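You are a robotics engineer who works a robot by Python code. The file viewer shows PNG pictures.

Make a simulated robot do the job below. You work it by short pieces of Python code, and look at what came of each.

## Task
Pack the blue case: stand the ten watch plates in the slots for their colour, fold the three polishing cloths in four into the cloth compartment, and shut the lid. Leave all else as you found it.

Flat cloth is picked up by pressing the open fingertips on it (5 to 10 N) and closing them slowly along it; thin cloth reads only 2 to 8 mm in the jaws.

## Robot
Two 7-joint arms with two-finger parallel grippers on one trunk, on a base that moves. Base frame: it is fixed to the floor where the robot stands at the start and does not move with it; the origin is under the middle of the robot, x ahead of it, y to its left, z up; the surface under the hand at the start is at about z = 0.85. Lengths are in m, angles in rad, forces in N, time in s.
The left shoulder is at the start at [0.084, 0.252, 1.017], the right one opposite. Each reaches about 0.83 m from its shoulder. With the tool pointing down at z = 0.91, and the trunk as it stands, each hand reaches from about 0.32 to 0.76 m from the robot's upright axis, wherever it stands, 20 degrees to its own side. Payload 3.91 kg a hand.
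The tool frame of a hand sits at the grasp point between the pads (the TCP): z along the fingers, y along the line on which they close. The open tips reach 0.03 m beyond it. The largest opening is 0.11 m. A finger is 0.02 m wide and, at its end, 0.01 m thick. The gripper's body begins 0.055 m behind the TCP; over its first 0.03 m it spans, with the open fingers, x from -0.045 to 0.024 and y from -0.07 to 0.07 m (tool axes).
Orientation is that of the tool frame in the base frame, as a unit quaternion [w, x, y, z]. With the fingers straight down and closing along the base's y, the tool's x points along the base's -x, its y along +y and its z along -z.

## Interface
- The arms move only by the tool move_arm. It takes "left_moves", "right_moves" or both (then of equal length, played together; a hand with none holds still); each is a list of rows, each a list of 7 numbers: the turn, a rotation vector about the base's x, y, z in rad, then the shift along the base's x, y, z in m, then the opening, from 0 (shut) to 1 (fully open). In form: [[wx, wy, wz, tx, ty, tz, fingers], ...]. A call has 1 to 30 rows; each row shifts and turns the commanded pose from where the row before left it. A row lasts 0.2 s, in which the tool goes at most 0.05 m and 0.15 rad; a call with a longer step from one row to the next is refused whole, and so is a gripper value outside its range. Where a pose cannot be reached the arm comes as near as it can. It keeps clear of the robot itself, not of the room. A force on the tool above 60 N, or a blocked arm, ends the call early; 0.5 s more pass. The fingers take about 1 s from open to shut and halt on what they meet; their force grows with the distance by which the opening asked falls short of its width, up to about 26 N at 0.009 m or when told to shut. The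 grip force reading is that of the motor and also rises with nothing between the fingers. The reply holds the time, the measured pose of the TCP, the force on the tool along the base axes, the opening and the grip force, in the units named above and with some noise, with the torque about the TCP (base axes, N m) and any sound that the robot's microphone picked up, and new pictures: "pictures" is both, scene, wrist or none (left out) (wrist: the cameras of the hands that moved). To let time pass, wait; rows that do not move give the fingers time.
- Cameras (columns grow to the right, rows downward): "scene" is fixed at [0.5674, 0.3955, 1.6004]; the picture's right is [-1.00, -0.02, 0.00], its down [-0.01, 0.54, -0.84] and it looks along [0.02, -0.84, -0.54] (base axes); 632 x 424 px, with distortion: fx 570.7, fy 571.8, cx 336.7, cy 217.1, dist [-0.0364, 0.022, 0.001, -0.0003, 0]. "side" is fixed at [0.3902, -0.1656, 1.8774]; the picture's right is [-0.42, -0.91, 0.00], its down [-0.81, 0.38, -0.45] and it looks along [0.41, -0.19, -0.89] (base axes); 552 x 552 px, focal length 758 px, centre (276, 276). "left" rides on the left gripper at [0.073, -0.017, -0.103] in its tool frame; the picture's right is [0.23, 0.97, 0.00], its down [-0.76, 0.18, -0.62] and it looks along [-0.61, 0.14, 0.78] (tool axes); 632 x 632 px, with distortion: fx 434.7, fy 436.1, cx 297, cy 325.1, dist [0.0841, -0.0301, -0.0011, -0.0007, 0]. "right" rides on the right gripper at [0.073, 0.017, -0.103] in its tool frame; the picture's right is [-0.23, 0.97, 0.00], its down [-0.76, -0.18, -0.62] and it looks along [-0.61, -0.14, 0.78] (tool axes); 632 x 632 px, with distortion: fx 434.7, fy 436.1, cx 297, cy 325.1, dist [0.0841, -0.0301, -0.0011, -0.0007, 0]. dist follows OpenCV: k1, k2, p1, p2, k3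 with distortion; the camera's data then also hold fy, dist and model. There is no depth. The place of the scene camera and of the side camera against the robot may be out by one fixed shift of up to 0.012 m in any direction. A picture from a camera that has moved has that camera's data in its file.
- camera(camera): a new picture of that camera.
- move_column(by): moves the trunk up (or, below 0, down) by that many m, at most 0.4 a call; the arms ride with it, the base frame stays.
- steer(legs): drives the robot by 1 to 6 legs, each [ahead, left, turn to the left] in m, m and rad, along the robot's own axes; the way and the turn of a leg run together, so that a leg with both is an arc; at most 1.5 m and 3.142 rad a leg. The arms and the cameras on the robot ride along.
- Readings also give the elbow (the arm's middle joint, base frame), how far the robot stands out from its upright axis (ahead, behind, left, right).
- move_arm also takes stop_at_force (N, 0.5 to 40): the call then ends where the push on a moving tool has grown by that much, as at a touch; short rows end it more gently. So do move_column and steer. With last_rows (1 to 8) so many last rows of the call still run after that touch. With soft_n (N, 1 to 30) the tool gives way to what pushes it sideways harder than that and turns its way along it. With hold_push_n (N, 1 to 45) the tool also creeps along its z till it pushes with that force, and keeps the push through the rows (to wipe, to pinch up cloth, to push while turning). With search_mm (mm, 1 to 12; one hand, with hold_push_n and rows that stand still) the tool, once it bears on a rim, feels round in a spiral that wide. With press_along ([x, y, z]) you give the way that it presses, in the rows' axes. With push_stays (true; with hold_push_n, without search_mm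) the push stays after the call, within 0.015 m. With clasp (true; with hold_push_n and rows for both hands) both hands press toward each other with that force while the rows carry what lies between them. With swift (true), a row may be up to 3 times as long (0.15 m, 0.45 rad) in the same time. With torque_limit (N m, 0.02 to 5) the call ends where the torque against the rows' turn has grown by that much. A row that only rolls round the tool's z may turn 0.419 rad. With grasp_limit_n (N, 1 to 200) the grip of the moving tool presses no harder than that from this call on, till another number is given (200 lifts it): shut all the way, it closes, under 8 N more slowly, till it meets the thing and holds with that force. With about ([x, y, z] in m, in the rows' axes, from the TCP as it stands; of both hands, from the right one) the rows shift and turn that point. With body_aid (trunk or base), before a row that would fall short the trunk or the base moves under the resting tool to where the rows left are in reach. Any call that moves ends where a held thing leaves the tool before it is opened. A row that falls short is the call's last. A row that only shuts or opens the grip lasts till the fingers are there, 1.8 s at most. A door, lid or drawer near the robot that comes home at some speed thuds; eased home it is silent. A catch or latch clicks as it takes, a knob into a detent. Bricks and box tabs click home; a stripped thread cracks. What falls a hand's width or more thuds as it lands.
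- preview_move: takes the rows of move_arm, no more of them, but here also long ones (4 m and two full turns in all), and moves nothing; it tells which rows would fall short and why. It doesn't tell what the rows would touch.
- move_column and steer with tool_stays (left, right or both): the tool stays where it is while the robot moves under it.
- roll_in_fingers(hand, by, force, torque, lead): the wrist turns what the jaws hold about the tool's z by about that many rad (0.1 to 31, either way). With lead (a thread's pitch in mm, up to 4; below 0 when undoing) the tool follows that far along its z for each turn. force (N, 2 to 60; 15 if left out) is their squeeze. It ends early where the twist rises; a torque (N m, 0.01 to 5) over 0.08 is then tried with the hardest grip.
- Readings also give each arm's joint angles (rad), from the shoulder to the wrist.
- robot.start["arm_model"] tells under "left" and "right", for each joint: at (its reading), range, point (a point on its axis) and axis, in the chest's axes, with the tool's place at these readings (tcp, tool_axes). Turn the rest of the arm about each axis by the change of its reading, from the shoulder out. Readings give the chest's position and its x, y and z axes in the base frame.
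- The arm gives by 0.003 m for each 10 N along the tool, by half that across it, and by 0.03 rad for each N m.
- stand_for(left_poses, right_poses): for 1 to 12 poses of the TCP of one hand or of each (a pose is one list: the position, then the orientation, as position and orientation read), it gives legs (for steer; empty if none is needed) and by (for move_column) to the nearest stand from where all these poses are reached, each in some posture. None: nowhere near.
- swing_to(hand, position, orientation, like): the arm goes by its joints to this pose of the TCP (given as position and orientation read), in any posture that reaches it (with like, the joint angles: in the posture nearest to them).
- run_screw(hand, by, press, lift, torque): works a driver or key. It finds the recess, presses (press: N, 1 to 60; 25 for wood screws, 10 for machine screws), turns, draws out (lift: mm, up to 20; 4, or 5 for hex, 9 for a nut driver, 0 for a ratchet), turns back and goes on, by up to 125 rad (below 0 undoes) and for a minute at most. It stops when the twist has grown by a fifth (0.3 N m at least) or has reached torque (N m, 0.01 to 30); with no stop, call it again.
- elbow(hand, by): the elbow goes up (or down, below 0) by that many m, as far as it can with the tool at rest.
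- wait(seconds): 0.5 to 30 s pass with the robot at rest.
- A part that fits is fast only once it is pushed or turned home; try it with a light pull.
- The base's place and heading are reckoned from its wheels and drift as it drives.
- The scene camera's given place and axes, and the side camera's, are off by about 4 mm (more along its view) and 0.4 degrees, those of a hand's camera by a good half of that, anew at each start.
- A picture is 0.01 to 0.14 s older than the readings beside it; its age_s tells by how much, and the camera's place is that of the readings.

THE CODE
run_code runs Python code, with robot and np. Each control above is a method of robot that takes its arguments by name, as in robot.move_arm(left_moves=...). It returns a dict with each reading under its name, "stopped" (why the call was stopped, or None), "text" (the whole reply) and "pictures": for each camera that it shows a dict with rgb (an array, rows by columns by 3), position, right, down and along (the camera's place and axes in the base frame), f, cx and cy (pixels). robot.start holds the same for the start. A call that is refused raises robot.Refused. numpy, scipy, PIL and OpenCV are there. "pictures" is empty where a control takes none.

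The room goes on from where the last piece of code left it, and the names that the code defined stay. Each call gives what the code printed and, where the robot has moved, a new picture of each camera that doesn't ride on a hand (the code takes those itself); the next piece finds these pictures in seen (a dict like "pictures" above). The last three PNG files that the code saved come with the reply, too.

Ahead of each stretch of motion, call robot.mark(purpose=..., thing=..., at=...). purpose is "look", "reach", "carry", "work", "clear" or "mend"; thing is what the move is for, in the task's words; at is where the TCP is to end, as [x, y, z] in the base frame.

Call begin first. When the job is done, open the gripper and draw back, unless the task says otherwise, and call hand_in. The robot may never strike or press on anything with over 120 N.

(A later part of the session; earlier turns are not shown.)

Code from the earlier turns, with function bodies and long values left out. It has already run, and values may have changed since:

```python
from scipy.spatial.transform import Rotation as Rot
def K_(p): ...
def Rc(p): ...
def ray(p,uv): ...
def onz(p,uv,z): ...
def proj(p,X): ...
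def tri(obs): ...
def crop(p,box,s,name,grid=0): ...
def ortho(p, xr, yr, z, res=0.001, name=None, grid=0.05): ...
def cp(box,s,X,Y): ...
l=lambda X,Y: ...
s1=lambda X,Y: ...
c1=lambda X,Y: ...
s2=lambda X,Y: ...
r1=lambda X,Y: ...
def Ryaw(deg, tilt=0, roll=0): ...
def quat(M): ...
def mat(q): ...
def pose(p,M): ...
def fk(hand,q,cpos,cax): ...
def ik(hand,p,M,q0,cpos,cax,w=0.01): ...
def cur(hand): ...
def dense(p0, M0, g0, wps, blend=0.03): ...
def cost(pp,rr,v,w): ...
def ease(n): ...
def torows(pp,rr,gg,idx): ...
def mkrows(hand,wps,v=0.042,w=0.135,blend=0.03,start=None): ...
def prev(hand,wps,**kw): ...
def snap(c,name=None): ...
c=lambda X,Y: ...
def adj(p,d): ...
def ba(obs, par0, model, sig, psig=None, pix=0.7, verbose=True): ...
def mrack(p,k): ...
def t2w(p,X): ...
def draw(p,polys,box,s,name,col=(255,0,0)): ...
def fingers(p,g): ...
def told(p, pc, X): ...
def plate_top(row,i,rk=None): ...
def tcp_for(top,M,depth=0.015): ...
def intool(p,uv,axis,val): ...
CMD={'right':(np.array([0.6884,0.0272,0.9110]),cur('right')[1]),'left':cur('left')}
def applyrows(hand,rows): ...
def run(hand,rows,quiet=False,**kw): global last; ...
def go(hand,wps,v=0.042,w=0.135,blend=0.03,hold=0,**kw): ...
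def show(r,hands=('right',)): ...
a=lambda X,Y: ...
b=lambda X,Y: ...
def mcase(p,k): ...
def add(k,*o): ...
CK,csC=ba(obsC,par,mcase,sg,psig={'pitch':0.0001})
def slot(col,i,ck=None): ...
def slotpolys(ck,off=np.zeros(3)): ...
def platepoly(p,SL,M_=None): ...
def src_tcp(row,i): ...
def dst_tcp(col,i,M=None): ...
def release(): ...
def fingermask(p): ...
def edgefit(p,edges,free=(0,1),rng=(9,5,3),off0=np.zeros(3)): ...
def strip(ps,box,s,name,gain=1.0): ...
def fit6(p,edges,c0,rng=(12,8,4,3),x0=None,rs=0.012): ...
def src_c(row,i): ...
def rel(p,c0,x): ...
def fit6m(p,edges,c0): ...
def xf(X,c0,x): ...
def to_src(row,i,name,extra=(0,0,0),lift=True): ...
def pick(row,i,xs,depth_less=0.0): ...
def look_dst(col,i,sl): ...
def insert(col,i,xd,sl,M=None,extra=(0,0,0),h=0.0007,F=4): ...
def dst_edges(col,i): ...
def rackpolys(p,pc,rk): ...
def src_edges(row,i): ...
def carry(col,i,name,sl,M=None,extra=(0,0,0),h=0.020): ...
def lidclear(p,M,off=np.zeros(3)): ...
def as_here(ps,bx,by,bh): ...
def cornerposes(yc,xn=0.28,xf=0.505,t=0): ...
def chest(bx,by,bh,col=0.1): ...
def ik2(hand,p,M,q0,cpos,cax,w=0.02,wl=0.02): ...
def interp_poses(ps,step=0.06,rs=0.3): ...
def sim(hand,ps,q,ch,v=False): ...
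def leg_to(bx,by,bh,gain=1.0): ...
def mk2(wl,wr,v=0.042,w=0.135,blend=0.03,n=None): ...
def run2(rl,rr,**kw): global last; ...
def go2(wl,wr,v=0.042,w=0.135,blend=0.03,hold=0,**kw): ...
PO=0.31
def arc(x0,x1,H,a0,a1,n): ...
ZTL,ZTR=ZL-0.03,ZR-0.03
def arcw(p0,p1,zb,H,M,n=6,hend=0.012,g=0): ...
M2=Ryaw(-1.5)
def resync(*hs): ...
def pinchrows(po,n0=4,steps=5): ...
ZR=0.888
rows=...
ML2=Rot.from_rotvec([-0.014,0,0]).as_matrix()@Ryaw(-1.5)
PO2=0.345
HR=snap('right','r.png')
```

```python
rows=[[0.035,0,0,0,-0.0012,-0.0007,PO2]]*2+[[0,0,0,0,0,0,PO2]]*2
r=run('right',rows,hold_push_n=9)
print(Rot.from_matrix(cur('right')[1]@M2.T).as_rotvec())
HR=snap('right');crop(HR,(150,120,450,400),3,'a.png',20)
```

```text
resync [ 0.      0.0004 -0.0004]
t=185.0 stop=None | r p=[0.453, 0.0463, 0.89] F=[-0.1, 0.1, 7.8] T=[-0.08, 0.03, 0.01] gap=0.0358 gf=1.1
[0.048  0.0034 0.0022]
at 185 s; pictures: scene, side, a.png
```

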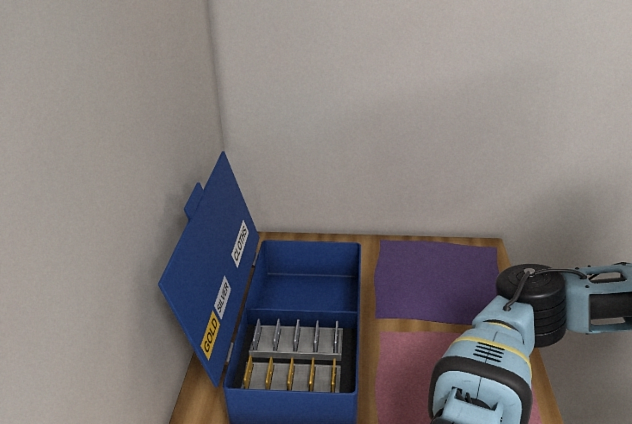

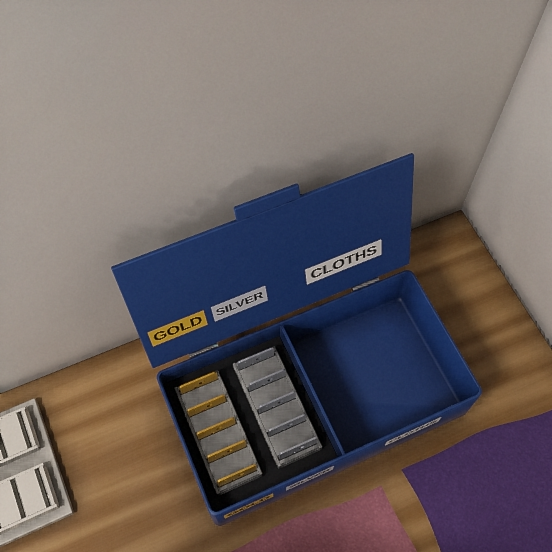

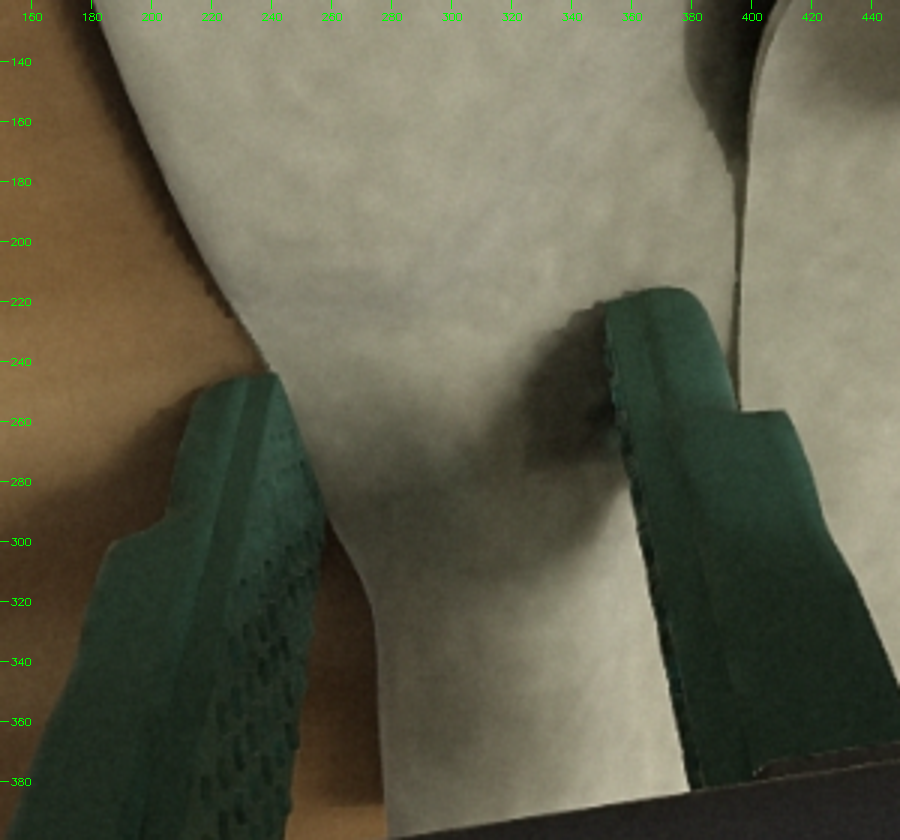

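```python
rows=[[0,0,0,0,0,0,float(g)] for g in (0.26,0.17,0.08,0.0)]
r=run('right',rows,hold_push_n=9)
HR=snap('right');crop(HR,(120,40,500,400),2,'a.png',20)
robot.mark(purpose='carry',thing='beige polishing cloth',at=[0.65,-0.47,0.9])
CMD['right']=(cur('right')[0]-[0,0,0.003],cur('right')[1])
go('right',[((0.453,0.058,0.93),M2,0)],v=0.015,hold=1)
HR=snap('right','r.png')
```

```text
resync [-0.0001 -0.0003 -0.0004]
t=187.3 stop=None | r p=[0.4531, 0.0466, 0.8904] F=[-0.4, -1.1, 9.9] T=[-0.1, -0.03, 0.0] gap=0.0038 gf=25.6
t=188.7 stop=None | r p=[0.4527, 0.0572, 0.9287] F=[0.0, 0.0, -0.1] T=[0.02, 0.0, 0.0] gap=0.0035 gf=25.6
at 189 s; pictures: scene, side, a.png, r.png
```

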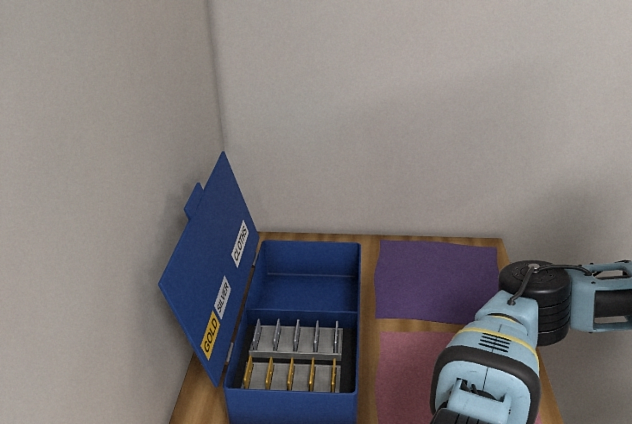

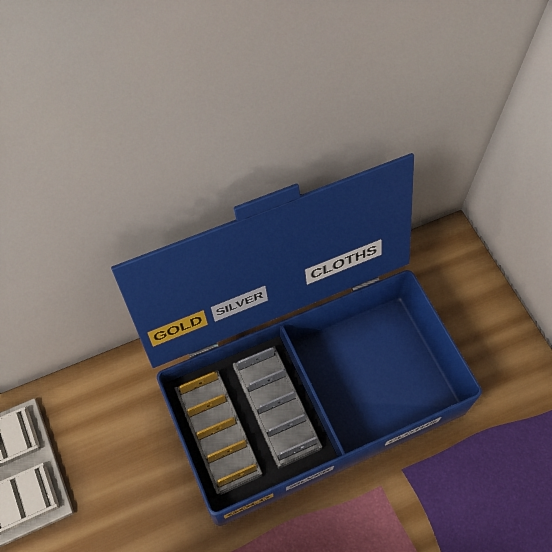

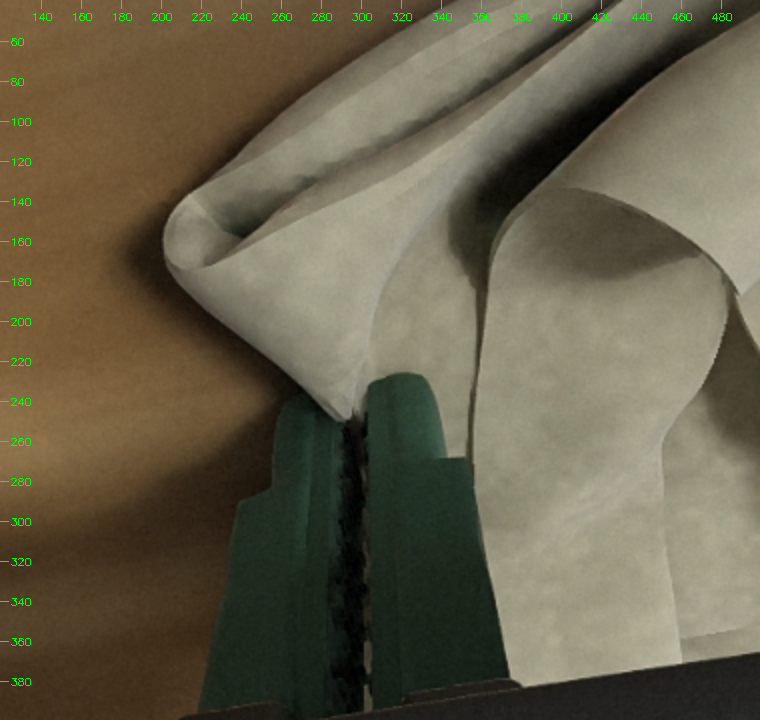

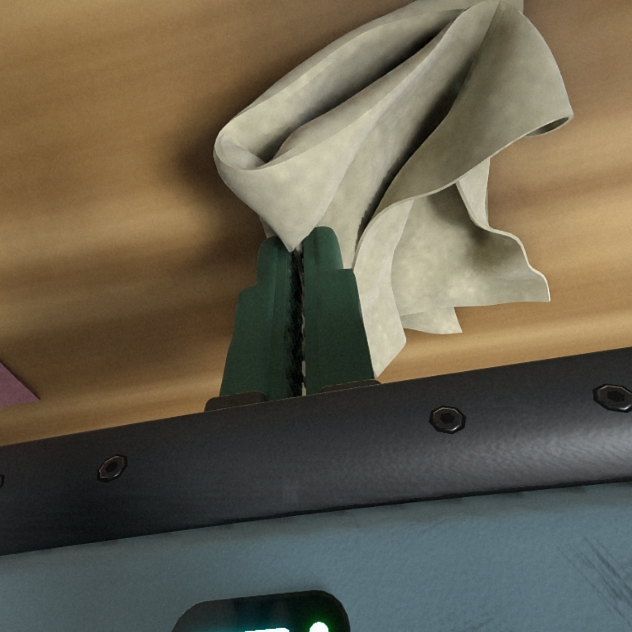

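```python
go('right',[((0.453,0.06,0.98),M2,0),((0.453,0.03,1.03),M2,0)],v=0.02,hold=2)
HR=snap('right','r.png');HL=snap('left','l.png')
```

```text
t=191.1 stop=None | r p=[0.4531, 0.0294, 1.0282] F=[0.1, 0.1, -0.6] T=[0.0, 0.01, 0.0] gap=0.0035 gf=26.0
at 192 s; pictures: scene, side, r.png, l.png
```

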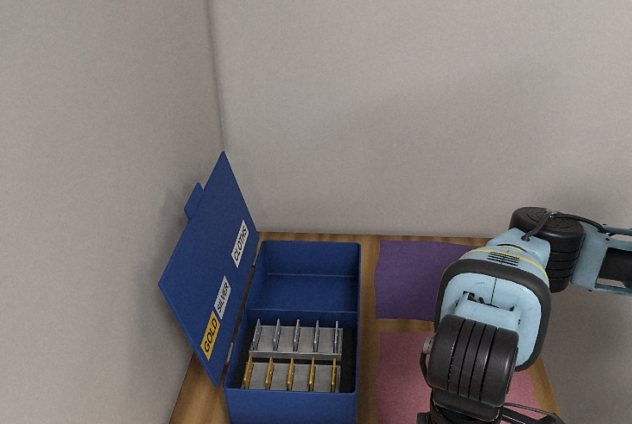

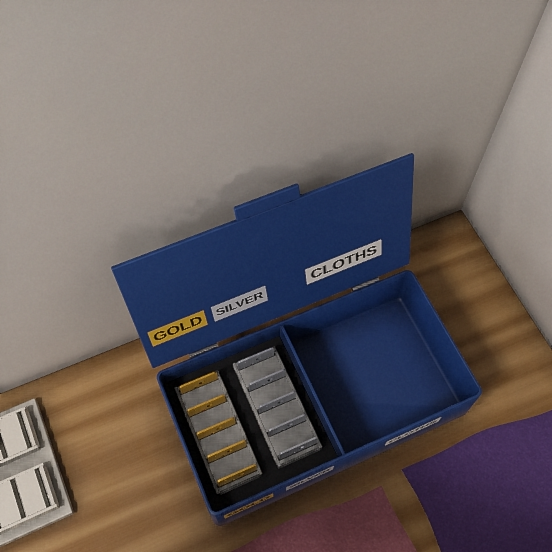

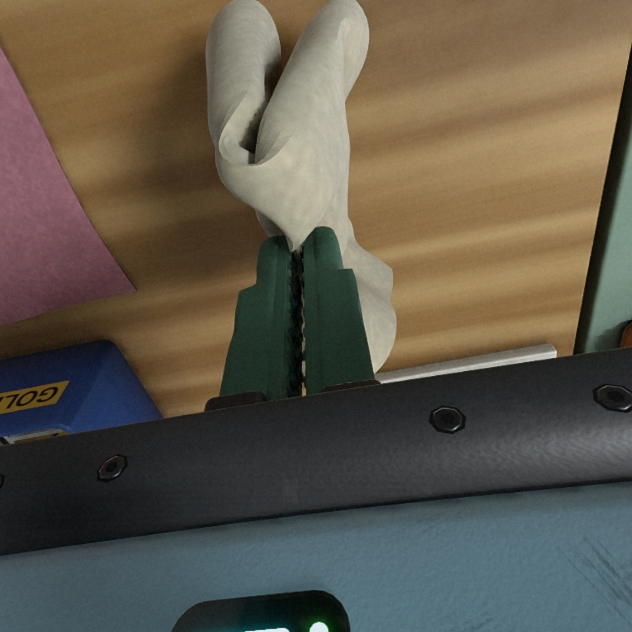

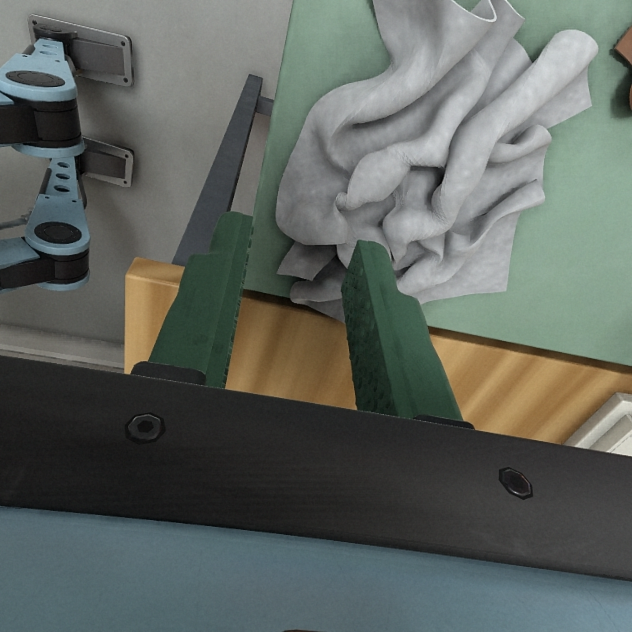

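```python
go('right',[((0.47,-0.14,1.10),Ryaw(0,-5),0)],v=0.035)
lg=leg_to(-0.06,-0.035,-0.06);print(lg)
r=robot.steer(legs=[lg]); last=r; show(r,('left','right')); print(r['robot x, y, heading'],r['stands out'],r['right_elbow'])
CMD['right']=cur('right');CMD['left']=cur('left')
HR=snap('right','r.png');Cn=snap('scene');crop(Cn,(320,200,500,424),5,'c.png',20)
```

```text
t=193.7 stop=None | r p=[0.4694, -0.1401, 1.0985] F=[0.3, 0.2, -0.4] T=[-0.01, 0.05, -0.01] gap=0.0035 gf=25.9
[0.022699572820948543, -0.08421594843527481, -0.034999999999999996]
t=195.5 stop=None | l p=[0.3682, 0.2288, 1.0174] F=[0.2, 0.1, 0.4] T=[-0.01, 0.03, 0.01] gap=0.0330 gf=0.0 | r p=[0.4813, -0.2462, 1.0983] F=[0.2, 0.1, -0.1] T=[0.01, 0.02, 0.0] gap=0.0035 gf=25.9
[-0.0612, -0.0367, -0.058] [0.6, 0.3, 0.6, 0.48] [0.2671, -0.463, 1.1979]
at 196 s; pictures: scene, side, r.png, c.png
```

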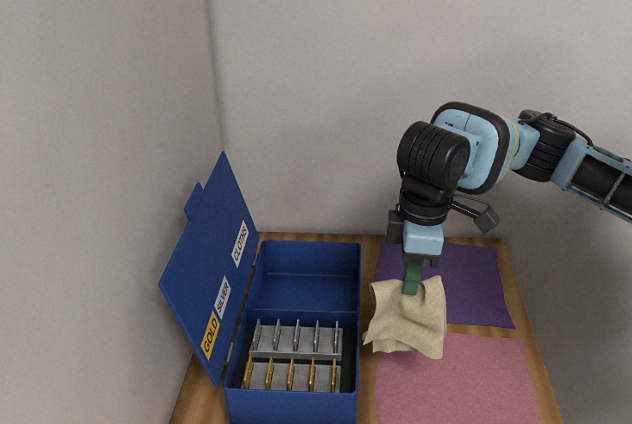

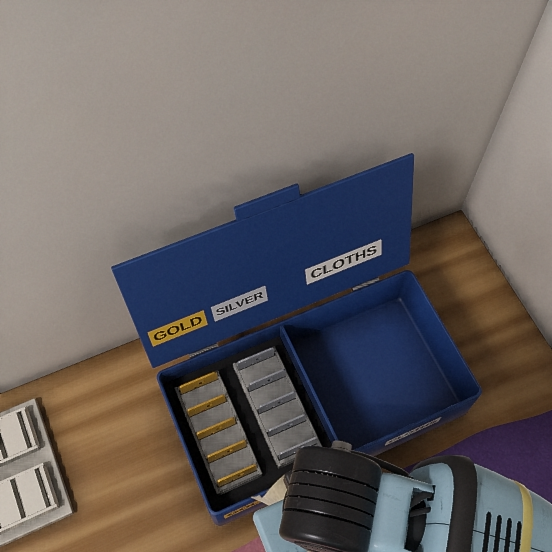

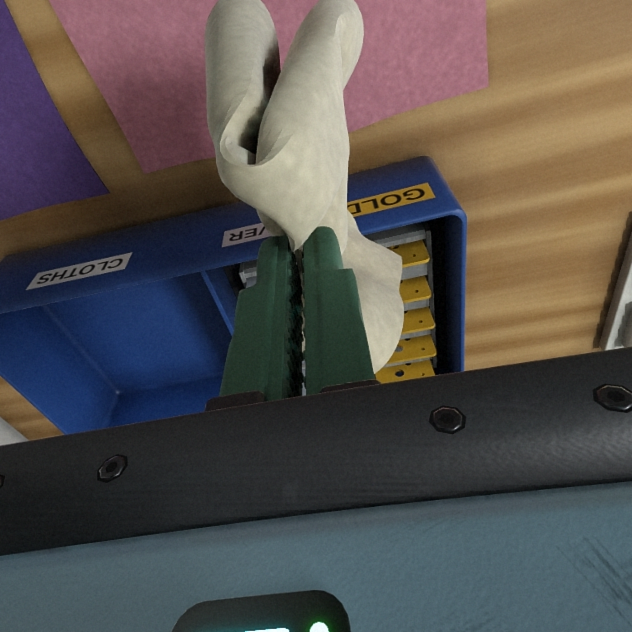

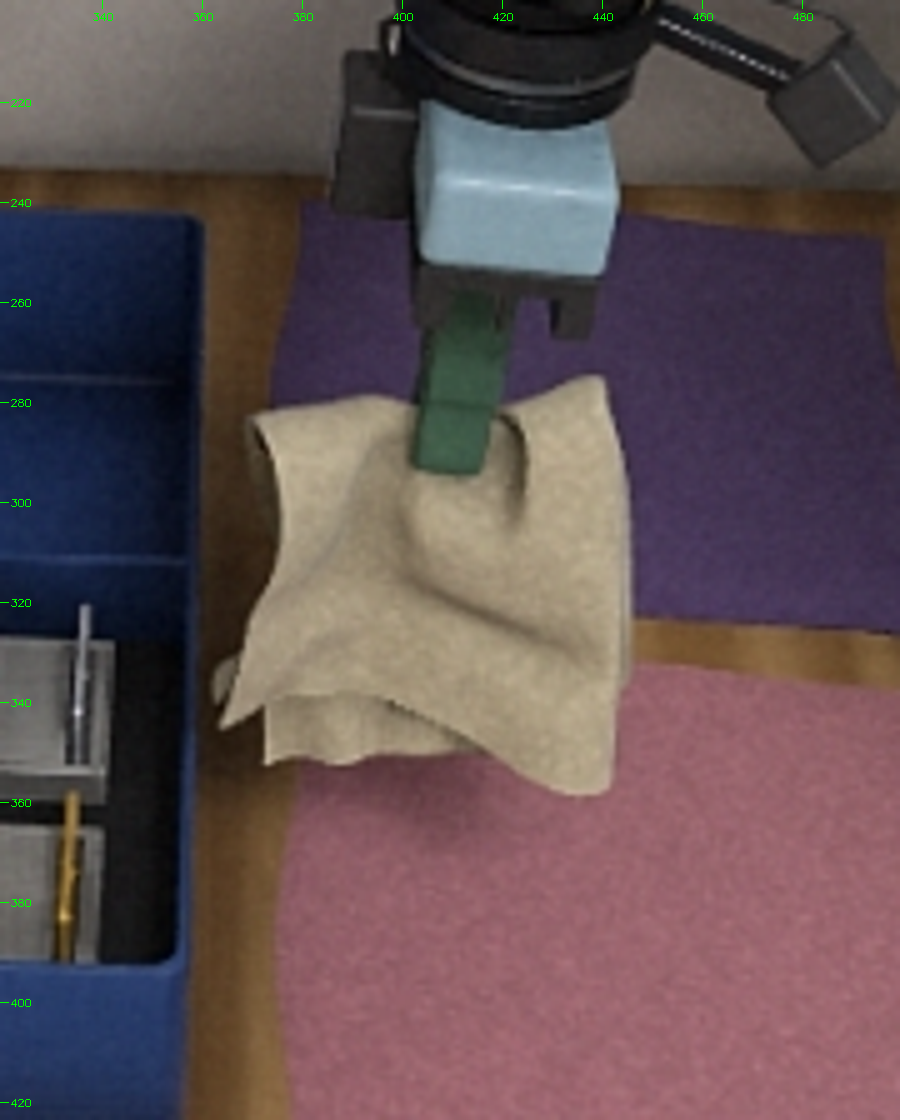

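```python
def casepts(u,v,z):
    cs_,sn=np.cos(CK['yaw']),np.sin(CK['yaw'])
    return np.array([CK['x']+cs_*u-sn*v,CK['y']+sn*u+cs_*v,z])
def casepolys(off=np.zeros(3)):
    u0,u1,v0,v1,zb=CK['bu0'],CK['bu1'],CK['bv0'],CK['bv1'],CK['bz']
    return [np.array([casepts(u,v,zb) for u,v in[(u0,v0),(u1,v0),(u1,v1),(u0,v1)]])+off,
            np.array([casepts(u,v,0.85) for u,v in[(u0,v0),(u0,v1)]])+off,
            np.array([casepts(u,-0.133,zb) for u in(u0,u1)])+off]
draw(HR,casepolys(),(0,100,560,460),2,'a.png')
Mc=Ryaw(-1,-15)
wp=[((0.60,-0.345,1.10),Ryaw(-1,-13),0),((0.63,-0.365,1.04),Mc,0),((0.63,-0.37,0.995),Mc,0),((0.63,-0.395,0.975),Mc,0),((0.63,-0.468,0.905),Mc,0),((0.63,-0.49,0.905),Mc,0)]
prev('right',wp,v=0.03)
```

```text
15 every row is in reach
at 197 s; pictures: scene, side, a.png
```

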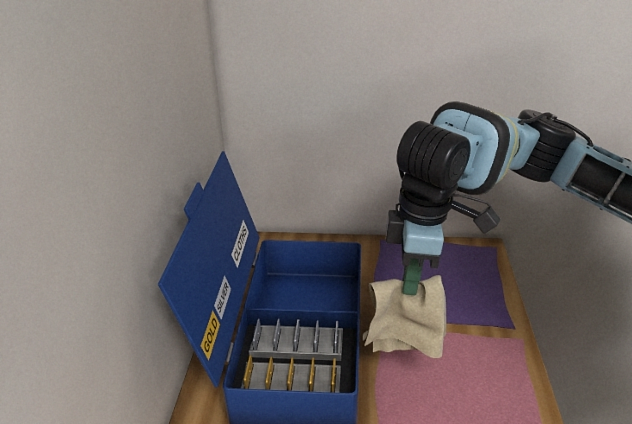

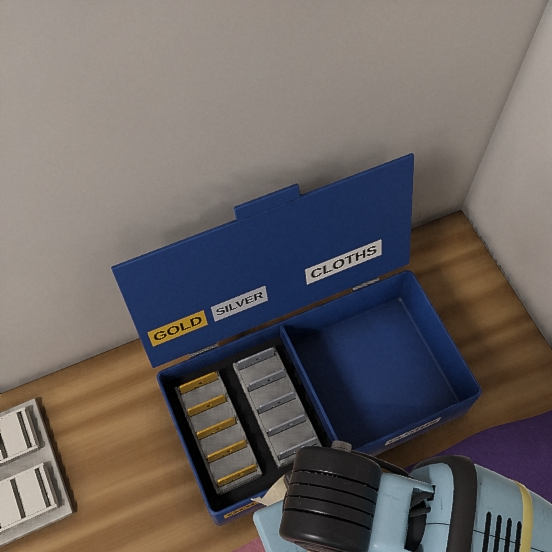

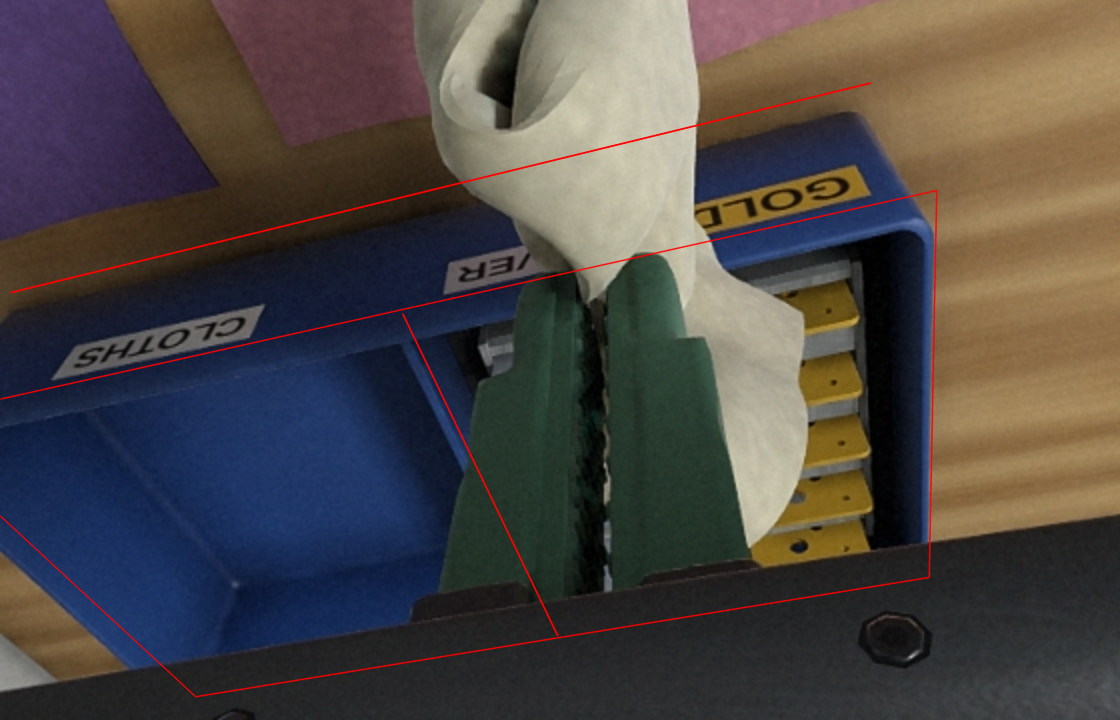

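```python
robot.mark(purpose='carry',thing='beige polishing cloth',at=[0.635,-0.468,0.905])
go('right',[((0.59,-0.385,1.105),Ryaw(-1,-11),0),((0.635,-0.395,1.07),Mc,0),((0.635,-0.378,1.003),Mc,0)],v=0.028,hold=2)
print(last['right_joint angles'],last['right_elbow'])
HR=snap('right','r.png');Cn=snap('scene');crop(Cn,(220,170,400,350),5,'c.png',20)
```

```text
t=200.2 stop=None | r p=[0.6354, -0.3779, 1.0032] F=[0.2, 0.2, -0.3] T=[0.0, 0.02, 0.01] gap=0.0035 gf=26.3
[2.155, 0.513, -1.478, 0.897, 1.456, -1.468, 0.344] [0.288, -0.446, 1.1421]
at 200 s; pictures: scene, side, r.png, c.png
```

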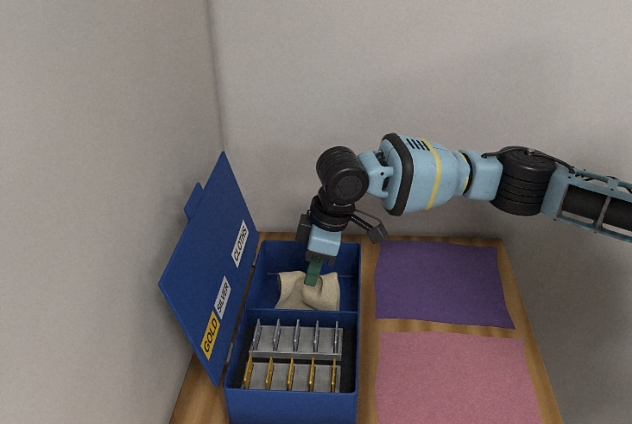

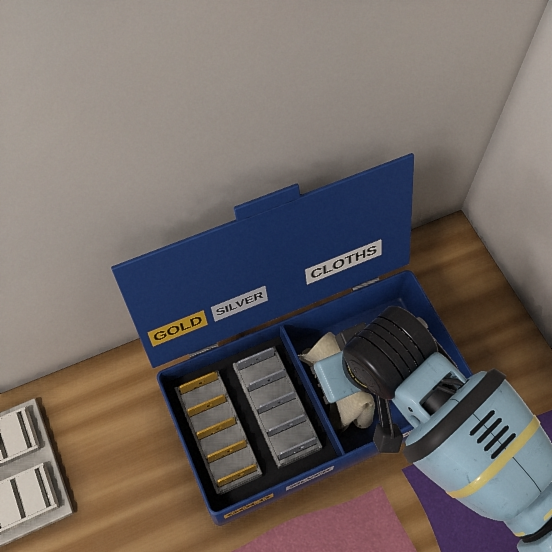

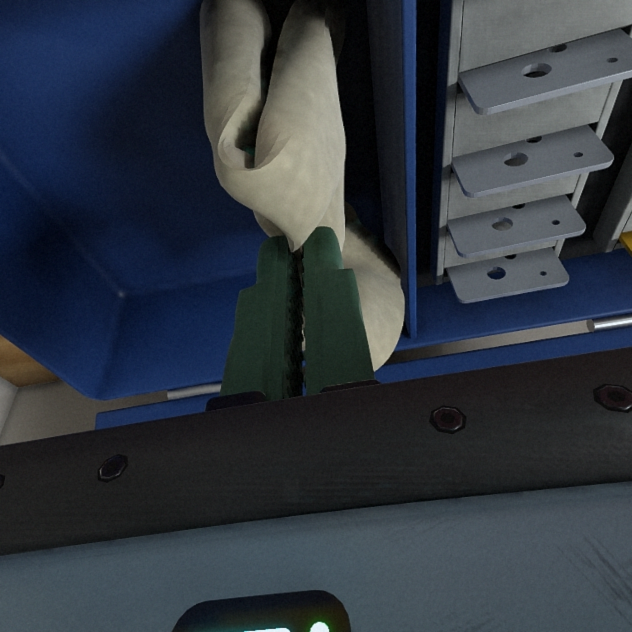

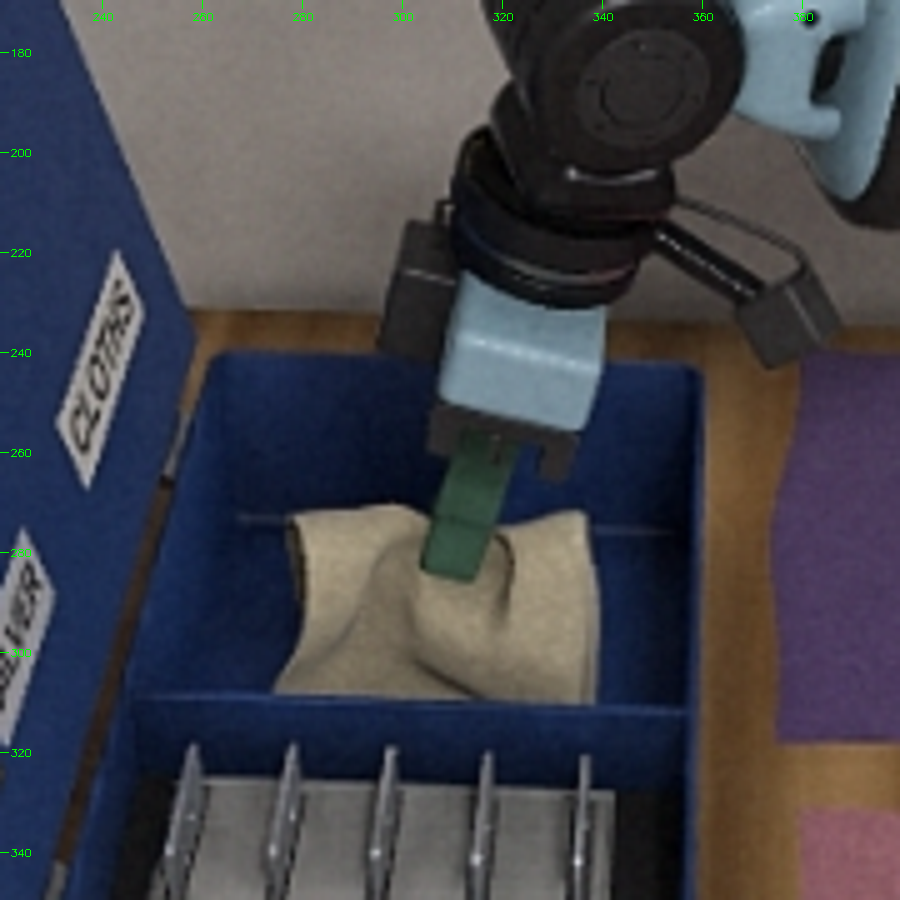

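```python
go('right',[((0.637,-0.388,0.987),Mc,0),((0.637,-0.418,0.965),Mc,0),((0.637,-0.470,0.912),Mc,0)],v=0.016,blend=0.015,hold=1)
HR=snap('right','r.png');Cn=snap('scene');crop(Cn,(220,170,400,350),5,'c.png',20)
```

```text
t=202.8 stop=None | r p=[0.637, -0.4693, 0.9119] F=[0.3, 0.3, 0.1] T=[0.0, 0.04, 0.0] gap=0.0035 gf=26.2
at 203 s; pictures: scene, side, r.png, c.png
```

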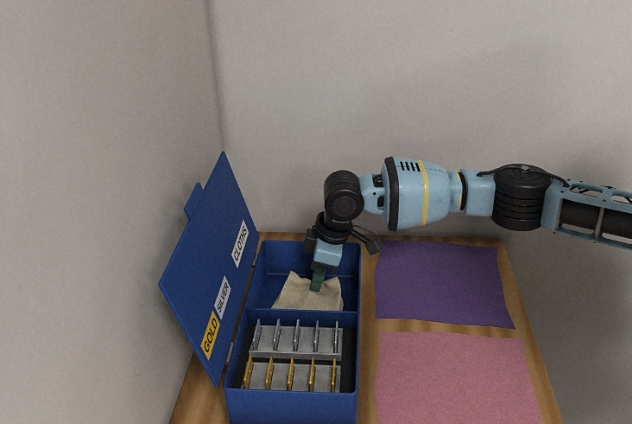

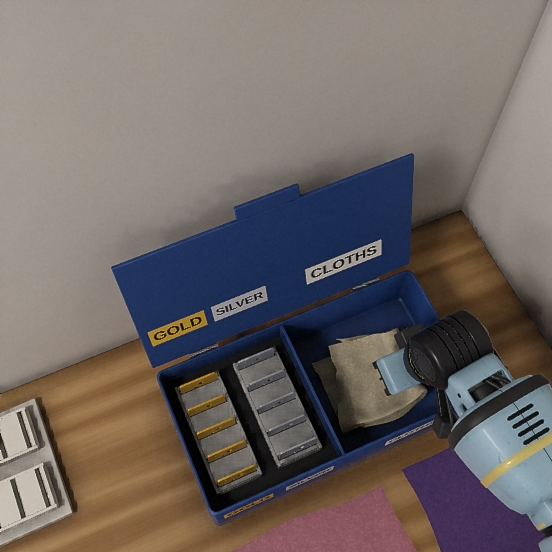

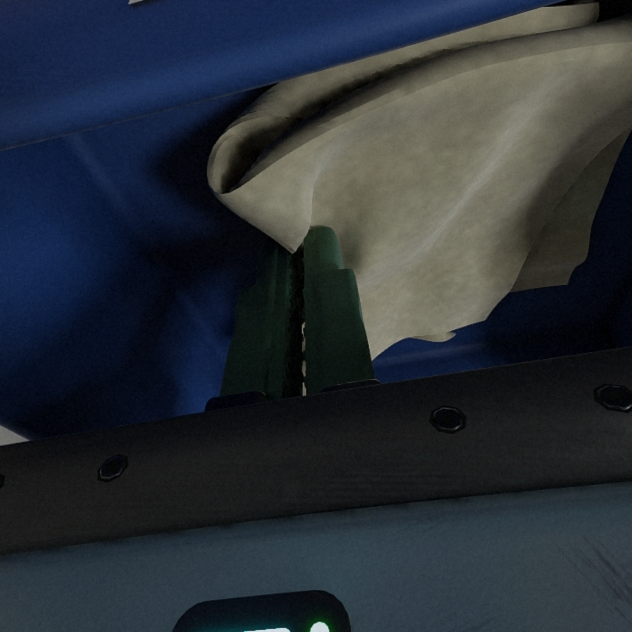

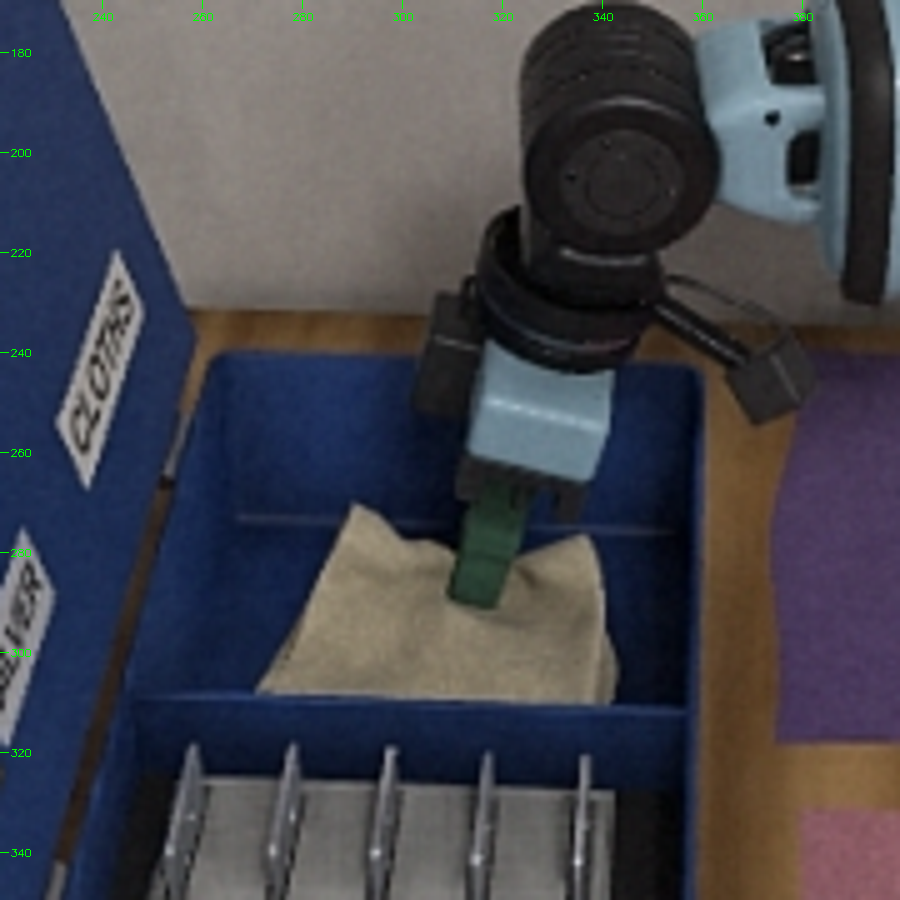

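```python
robot.mark(purpose='clear',thing='beige polishing cloth',at=[0.6,-0.45,1.03])
rows=[[0,0,0,0,-0.003,-0.004,0],[0,0,0,0,-0.003,0,0.22],[0,0,0,0,-0.010,0,0.24],[0,0,0,0,-0.010,0.002,0.24],[0,0,0,0,-0.004,0.02,0.24]]
run('right',rows+mkrows('right',[((0.625,-0.485,0.99),Mc,0.28),((0.56,-0.43,1.05),Ryaw(15,-8),0.31)],start=(CMD['right'][0]+np.sum(rows,0)[3:6],CMD['right'][1]),v=0.04))
HR=snap('right','r.png');Sn=snap('side');crop(Sn,(270,260,500,470),5,'c.png',20)
```

```text
t=205.5 stop=None | r p=[0.5593, -0.4298, 1.0499] F=[0.7, 0.2, -0.2] T=[-0.03, 0.08, 0.01] gap=0.0330 gf=0.1
at 205 s; pictures: scene, side, r.png, c.png
```

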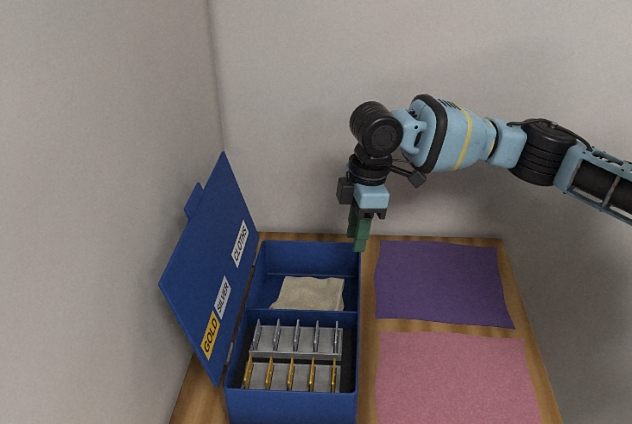

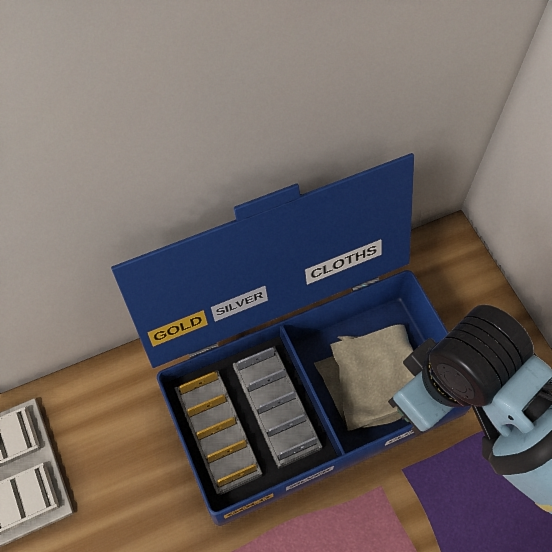

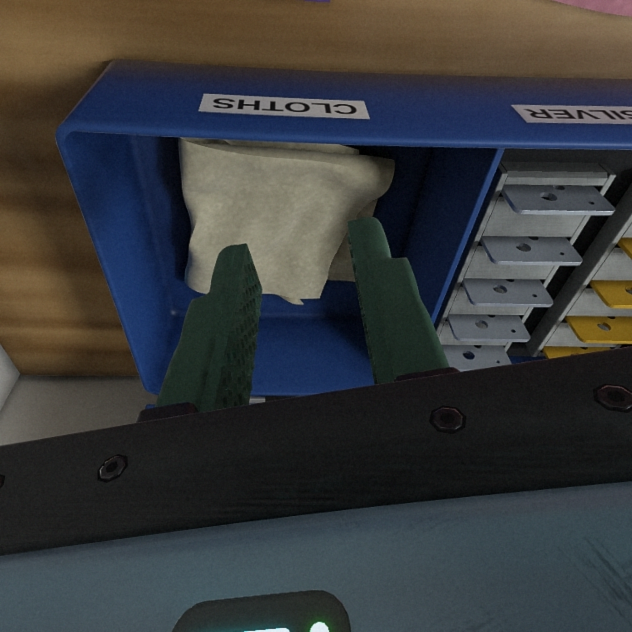

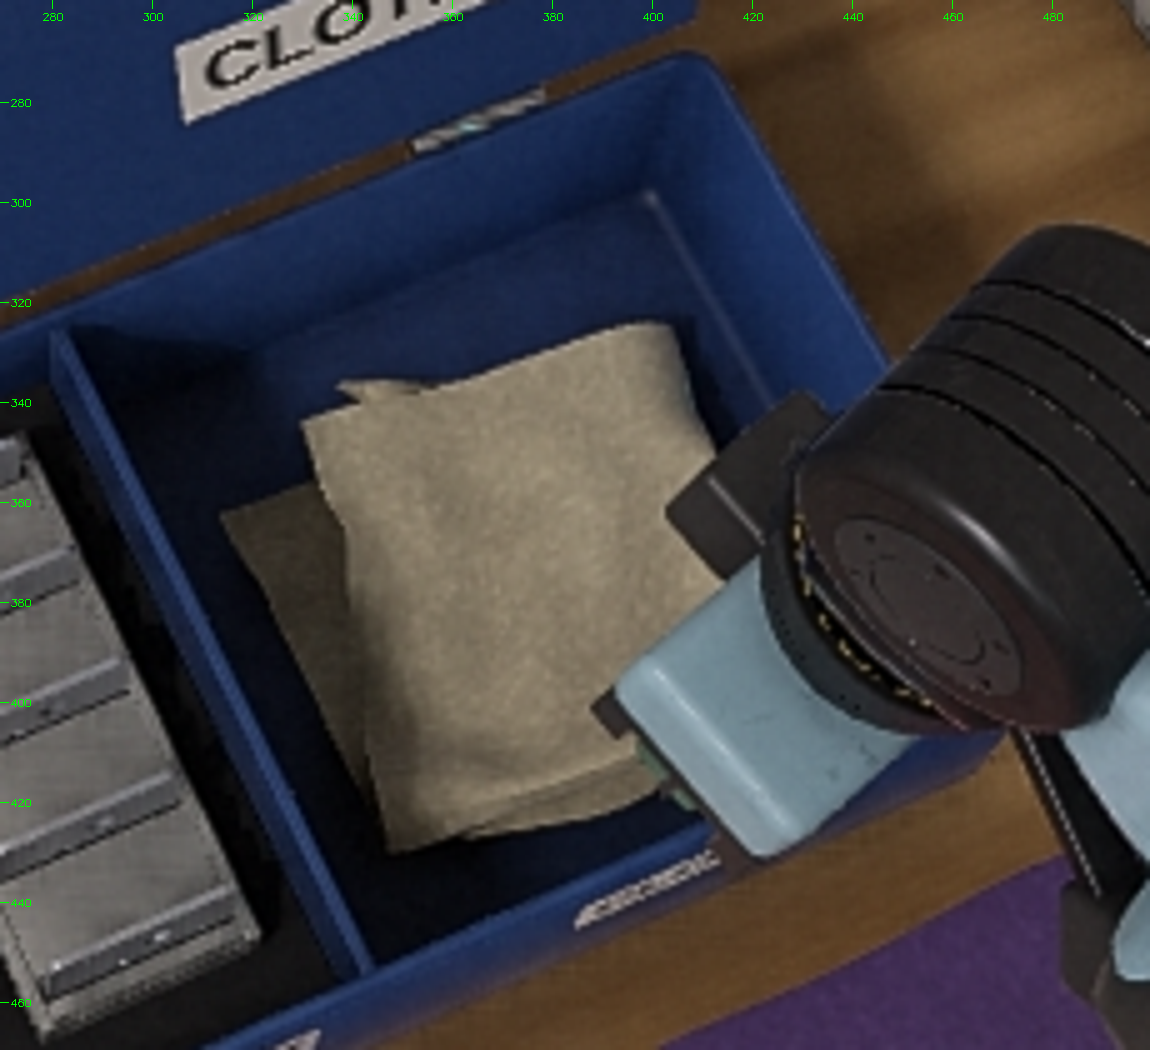

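```python
MR=Ryaw(90,0,0.8);ML=Ryaw(-90,0,0.4)
wR=[((0.40,-0.36,1.01),Ryaw(60),PO),((0.293,-0.338,0.95),MR,PO)]
wL=[((0.34,0.02,1.0),ML,PO),((0.293,-0.135,0.95),ML,PO)]
ch=(np.array(last['chest position']),np.array(last['chest axes']))
print(sim('right',[pose(*cur('right'))]+[pose(w[0],w[1]) for w in wR]+[pose((0.285,-0.338,0.885),MR)],np.array(last['right_joint angles']),ch))
rl,rr=mk2(wL+[((0.287,-0.135,0.885),ML,PO),((0.40,-0.135,0.97),ML,PO),((0.52,-0.135,0.895),ML,PO)],wR+[((0.285,-0.338,0.885),MR,PO),((0.40,-0.338,0.97),MR,PO),((0.51,-0.338,0.895),MR,PO)])
pv=robot.preview_move(left_moves=rl,right_moves=rr)['text'];print(len(rl),pv)
if 'every row' in pv:
    robot.mark(purpose='reach',thing='pink polishing cloth',at=[0.287,-0.338,0.887])
    go2(wL,wR,hold=1)
    print(last['left_joint angles'],last['left_elbow'],last['right_joint angles'],last['right_elbow'],last['stands out'])
    HL=snap('left','l.png');HR=snap('right','r.png')
```

```text
('err 0.000 margin 0.14(j3) ey -0.60..-0.51 ez 1.10..1.16', array([ 2.0254,  1.207 , -1.661 ,  2.3777,  1.4486, -1.4839, -0.4517]))
19 every row is in reach
t=208.0 stop=None | l p=[0.293, -0.1357, 0.9499] F=[0.1, 0.4, -0.2] T=[-0.06, 0.01, 0.01] gap=0.0330 gf=0.1 | r p=[0.2928, -0.3374, 0.9498] F=[0.3, 0.1, 0.1] T=[0.0, 0.05, 0.0] gap=0.0330 gf=0.1
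[2.206, 0.014, -1.614, 1.815, 1.698, -1.499, 0.279] [0.3499, 0.1671, 1.159] [2.091, 1.19, -1.503, 2.356, 1.623, -1.623, -0.459] [0.1261, -0.598, 1.1201] [0.46, 0.3, 0.31, 0.62]
at 208 s; pictures: scene, side, l.png, r.png
```

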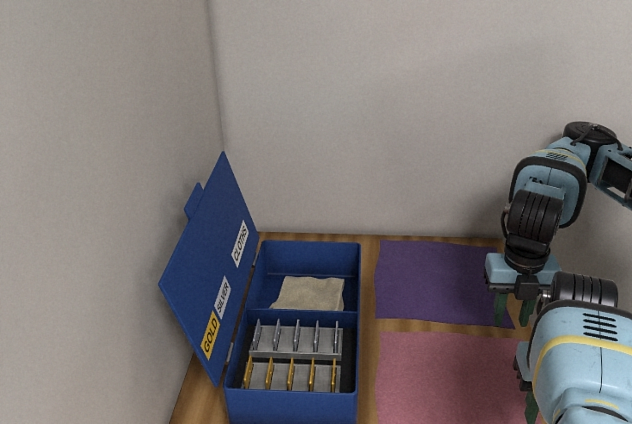

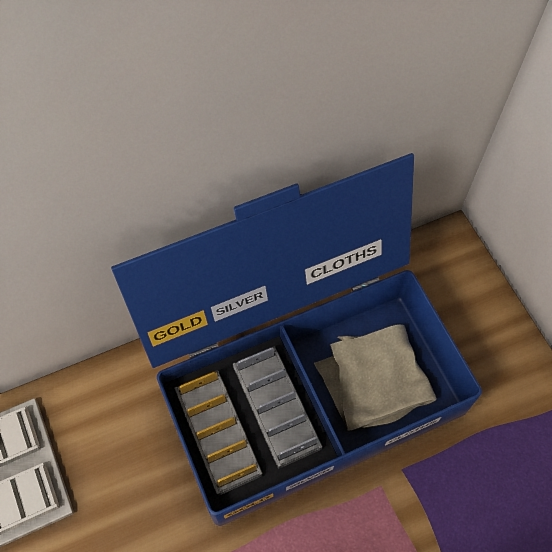

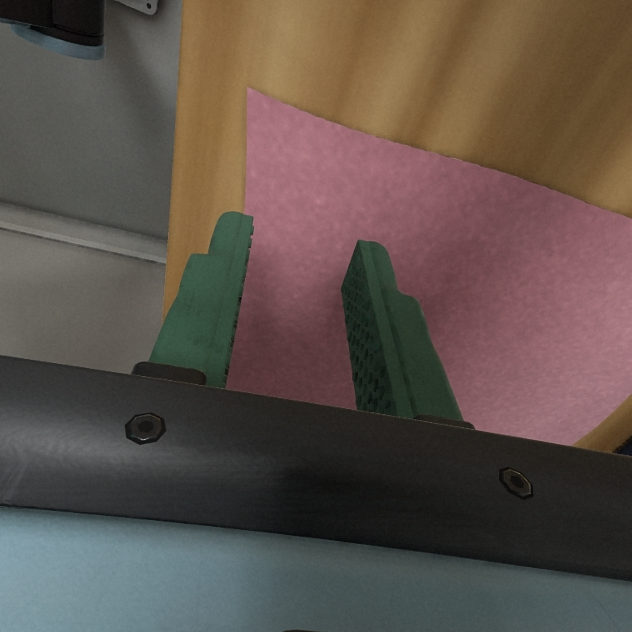

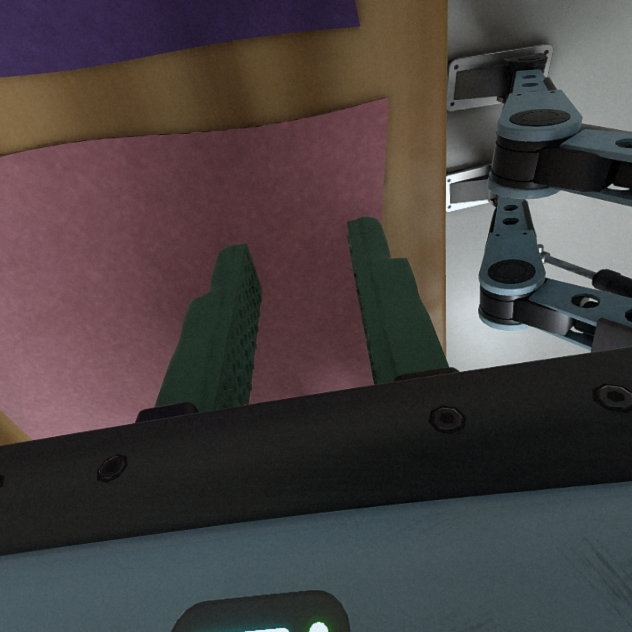

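```python
resync('left','right')
cl=onz(HL,[(248,87),(246,140),(244,200)],0.852);cr=onz(HR,[(388,97),(386,150),(383,210)],0.856);print(cl,cr)
gl=np.array([cl[1,0]+0.0235,cl[0,1]-0.023,0.890]);gr=np.array([cr[1,0]+0.0235,cr[0,1]+0.022,0.893]);print(gl,gr)
go2([(gl,ML,PO)],[(gr,MR,PO)],v=0.03)
z=[[0,0,0,0,0,0,PO]]*5
r=run2(z,z,hold_push_n=8)
print(last['right_elbow'],last['stands out'])
HL=snap('left');HR=snap('right')
crop(HL,(150,120,450,380),3,'l.png',20);crop(HR,(150,120,450,380),3,'r.png',20)
```

```text
[[ 0.2645 -0.1033  0.852 ]
 [ 0.2667 -0.1234  0.852 ]
 [ 0.2698 -0.1503  0.852 ]] [[ 0.2512 -0.3638  0.856 ]
 [ 0.2539 -0.3438  0.856 ]
 [ 0.2579 -0.3172  0.856 ]]
[ 0.2902 -0.1263  0.89  ] [ 0.2774 -0.3418  0.893 ]
t=209.3 stop=None | l p=[0.2899, -0.1255, 0.8904] F=[0.0, 0.0, 0.1] T=[0.0, 0.01, 0.01] gap=0.0330 gf=0.1 | r p=[0.2777, -0.3423, 0.8937] F=[0.5, 0.0, 0.0] T=[0.0, 0.07, 0.0] gap=0.0330 gf=0.0
t=210.4 stop=None | l p=[0.2894, -0.1252, 0.881] F=[0.8, 1.1, 9.8] T=[0.04, 0.05, 0.0] gap=0.0326 gf=0.1 | r p=[0.2776, -0.3423, 0.8858] F=[0.1, -1.9, 10.5] T=[-0.06, 0.21, 0.03] gap=0.0330 gf=0.1
[0.112, -0.6029, 1.097] [0.46, 0.3, 0.31, 0.62]
at 210 s; pictures: scene, side, l.png, r.png
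```

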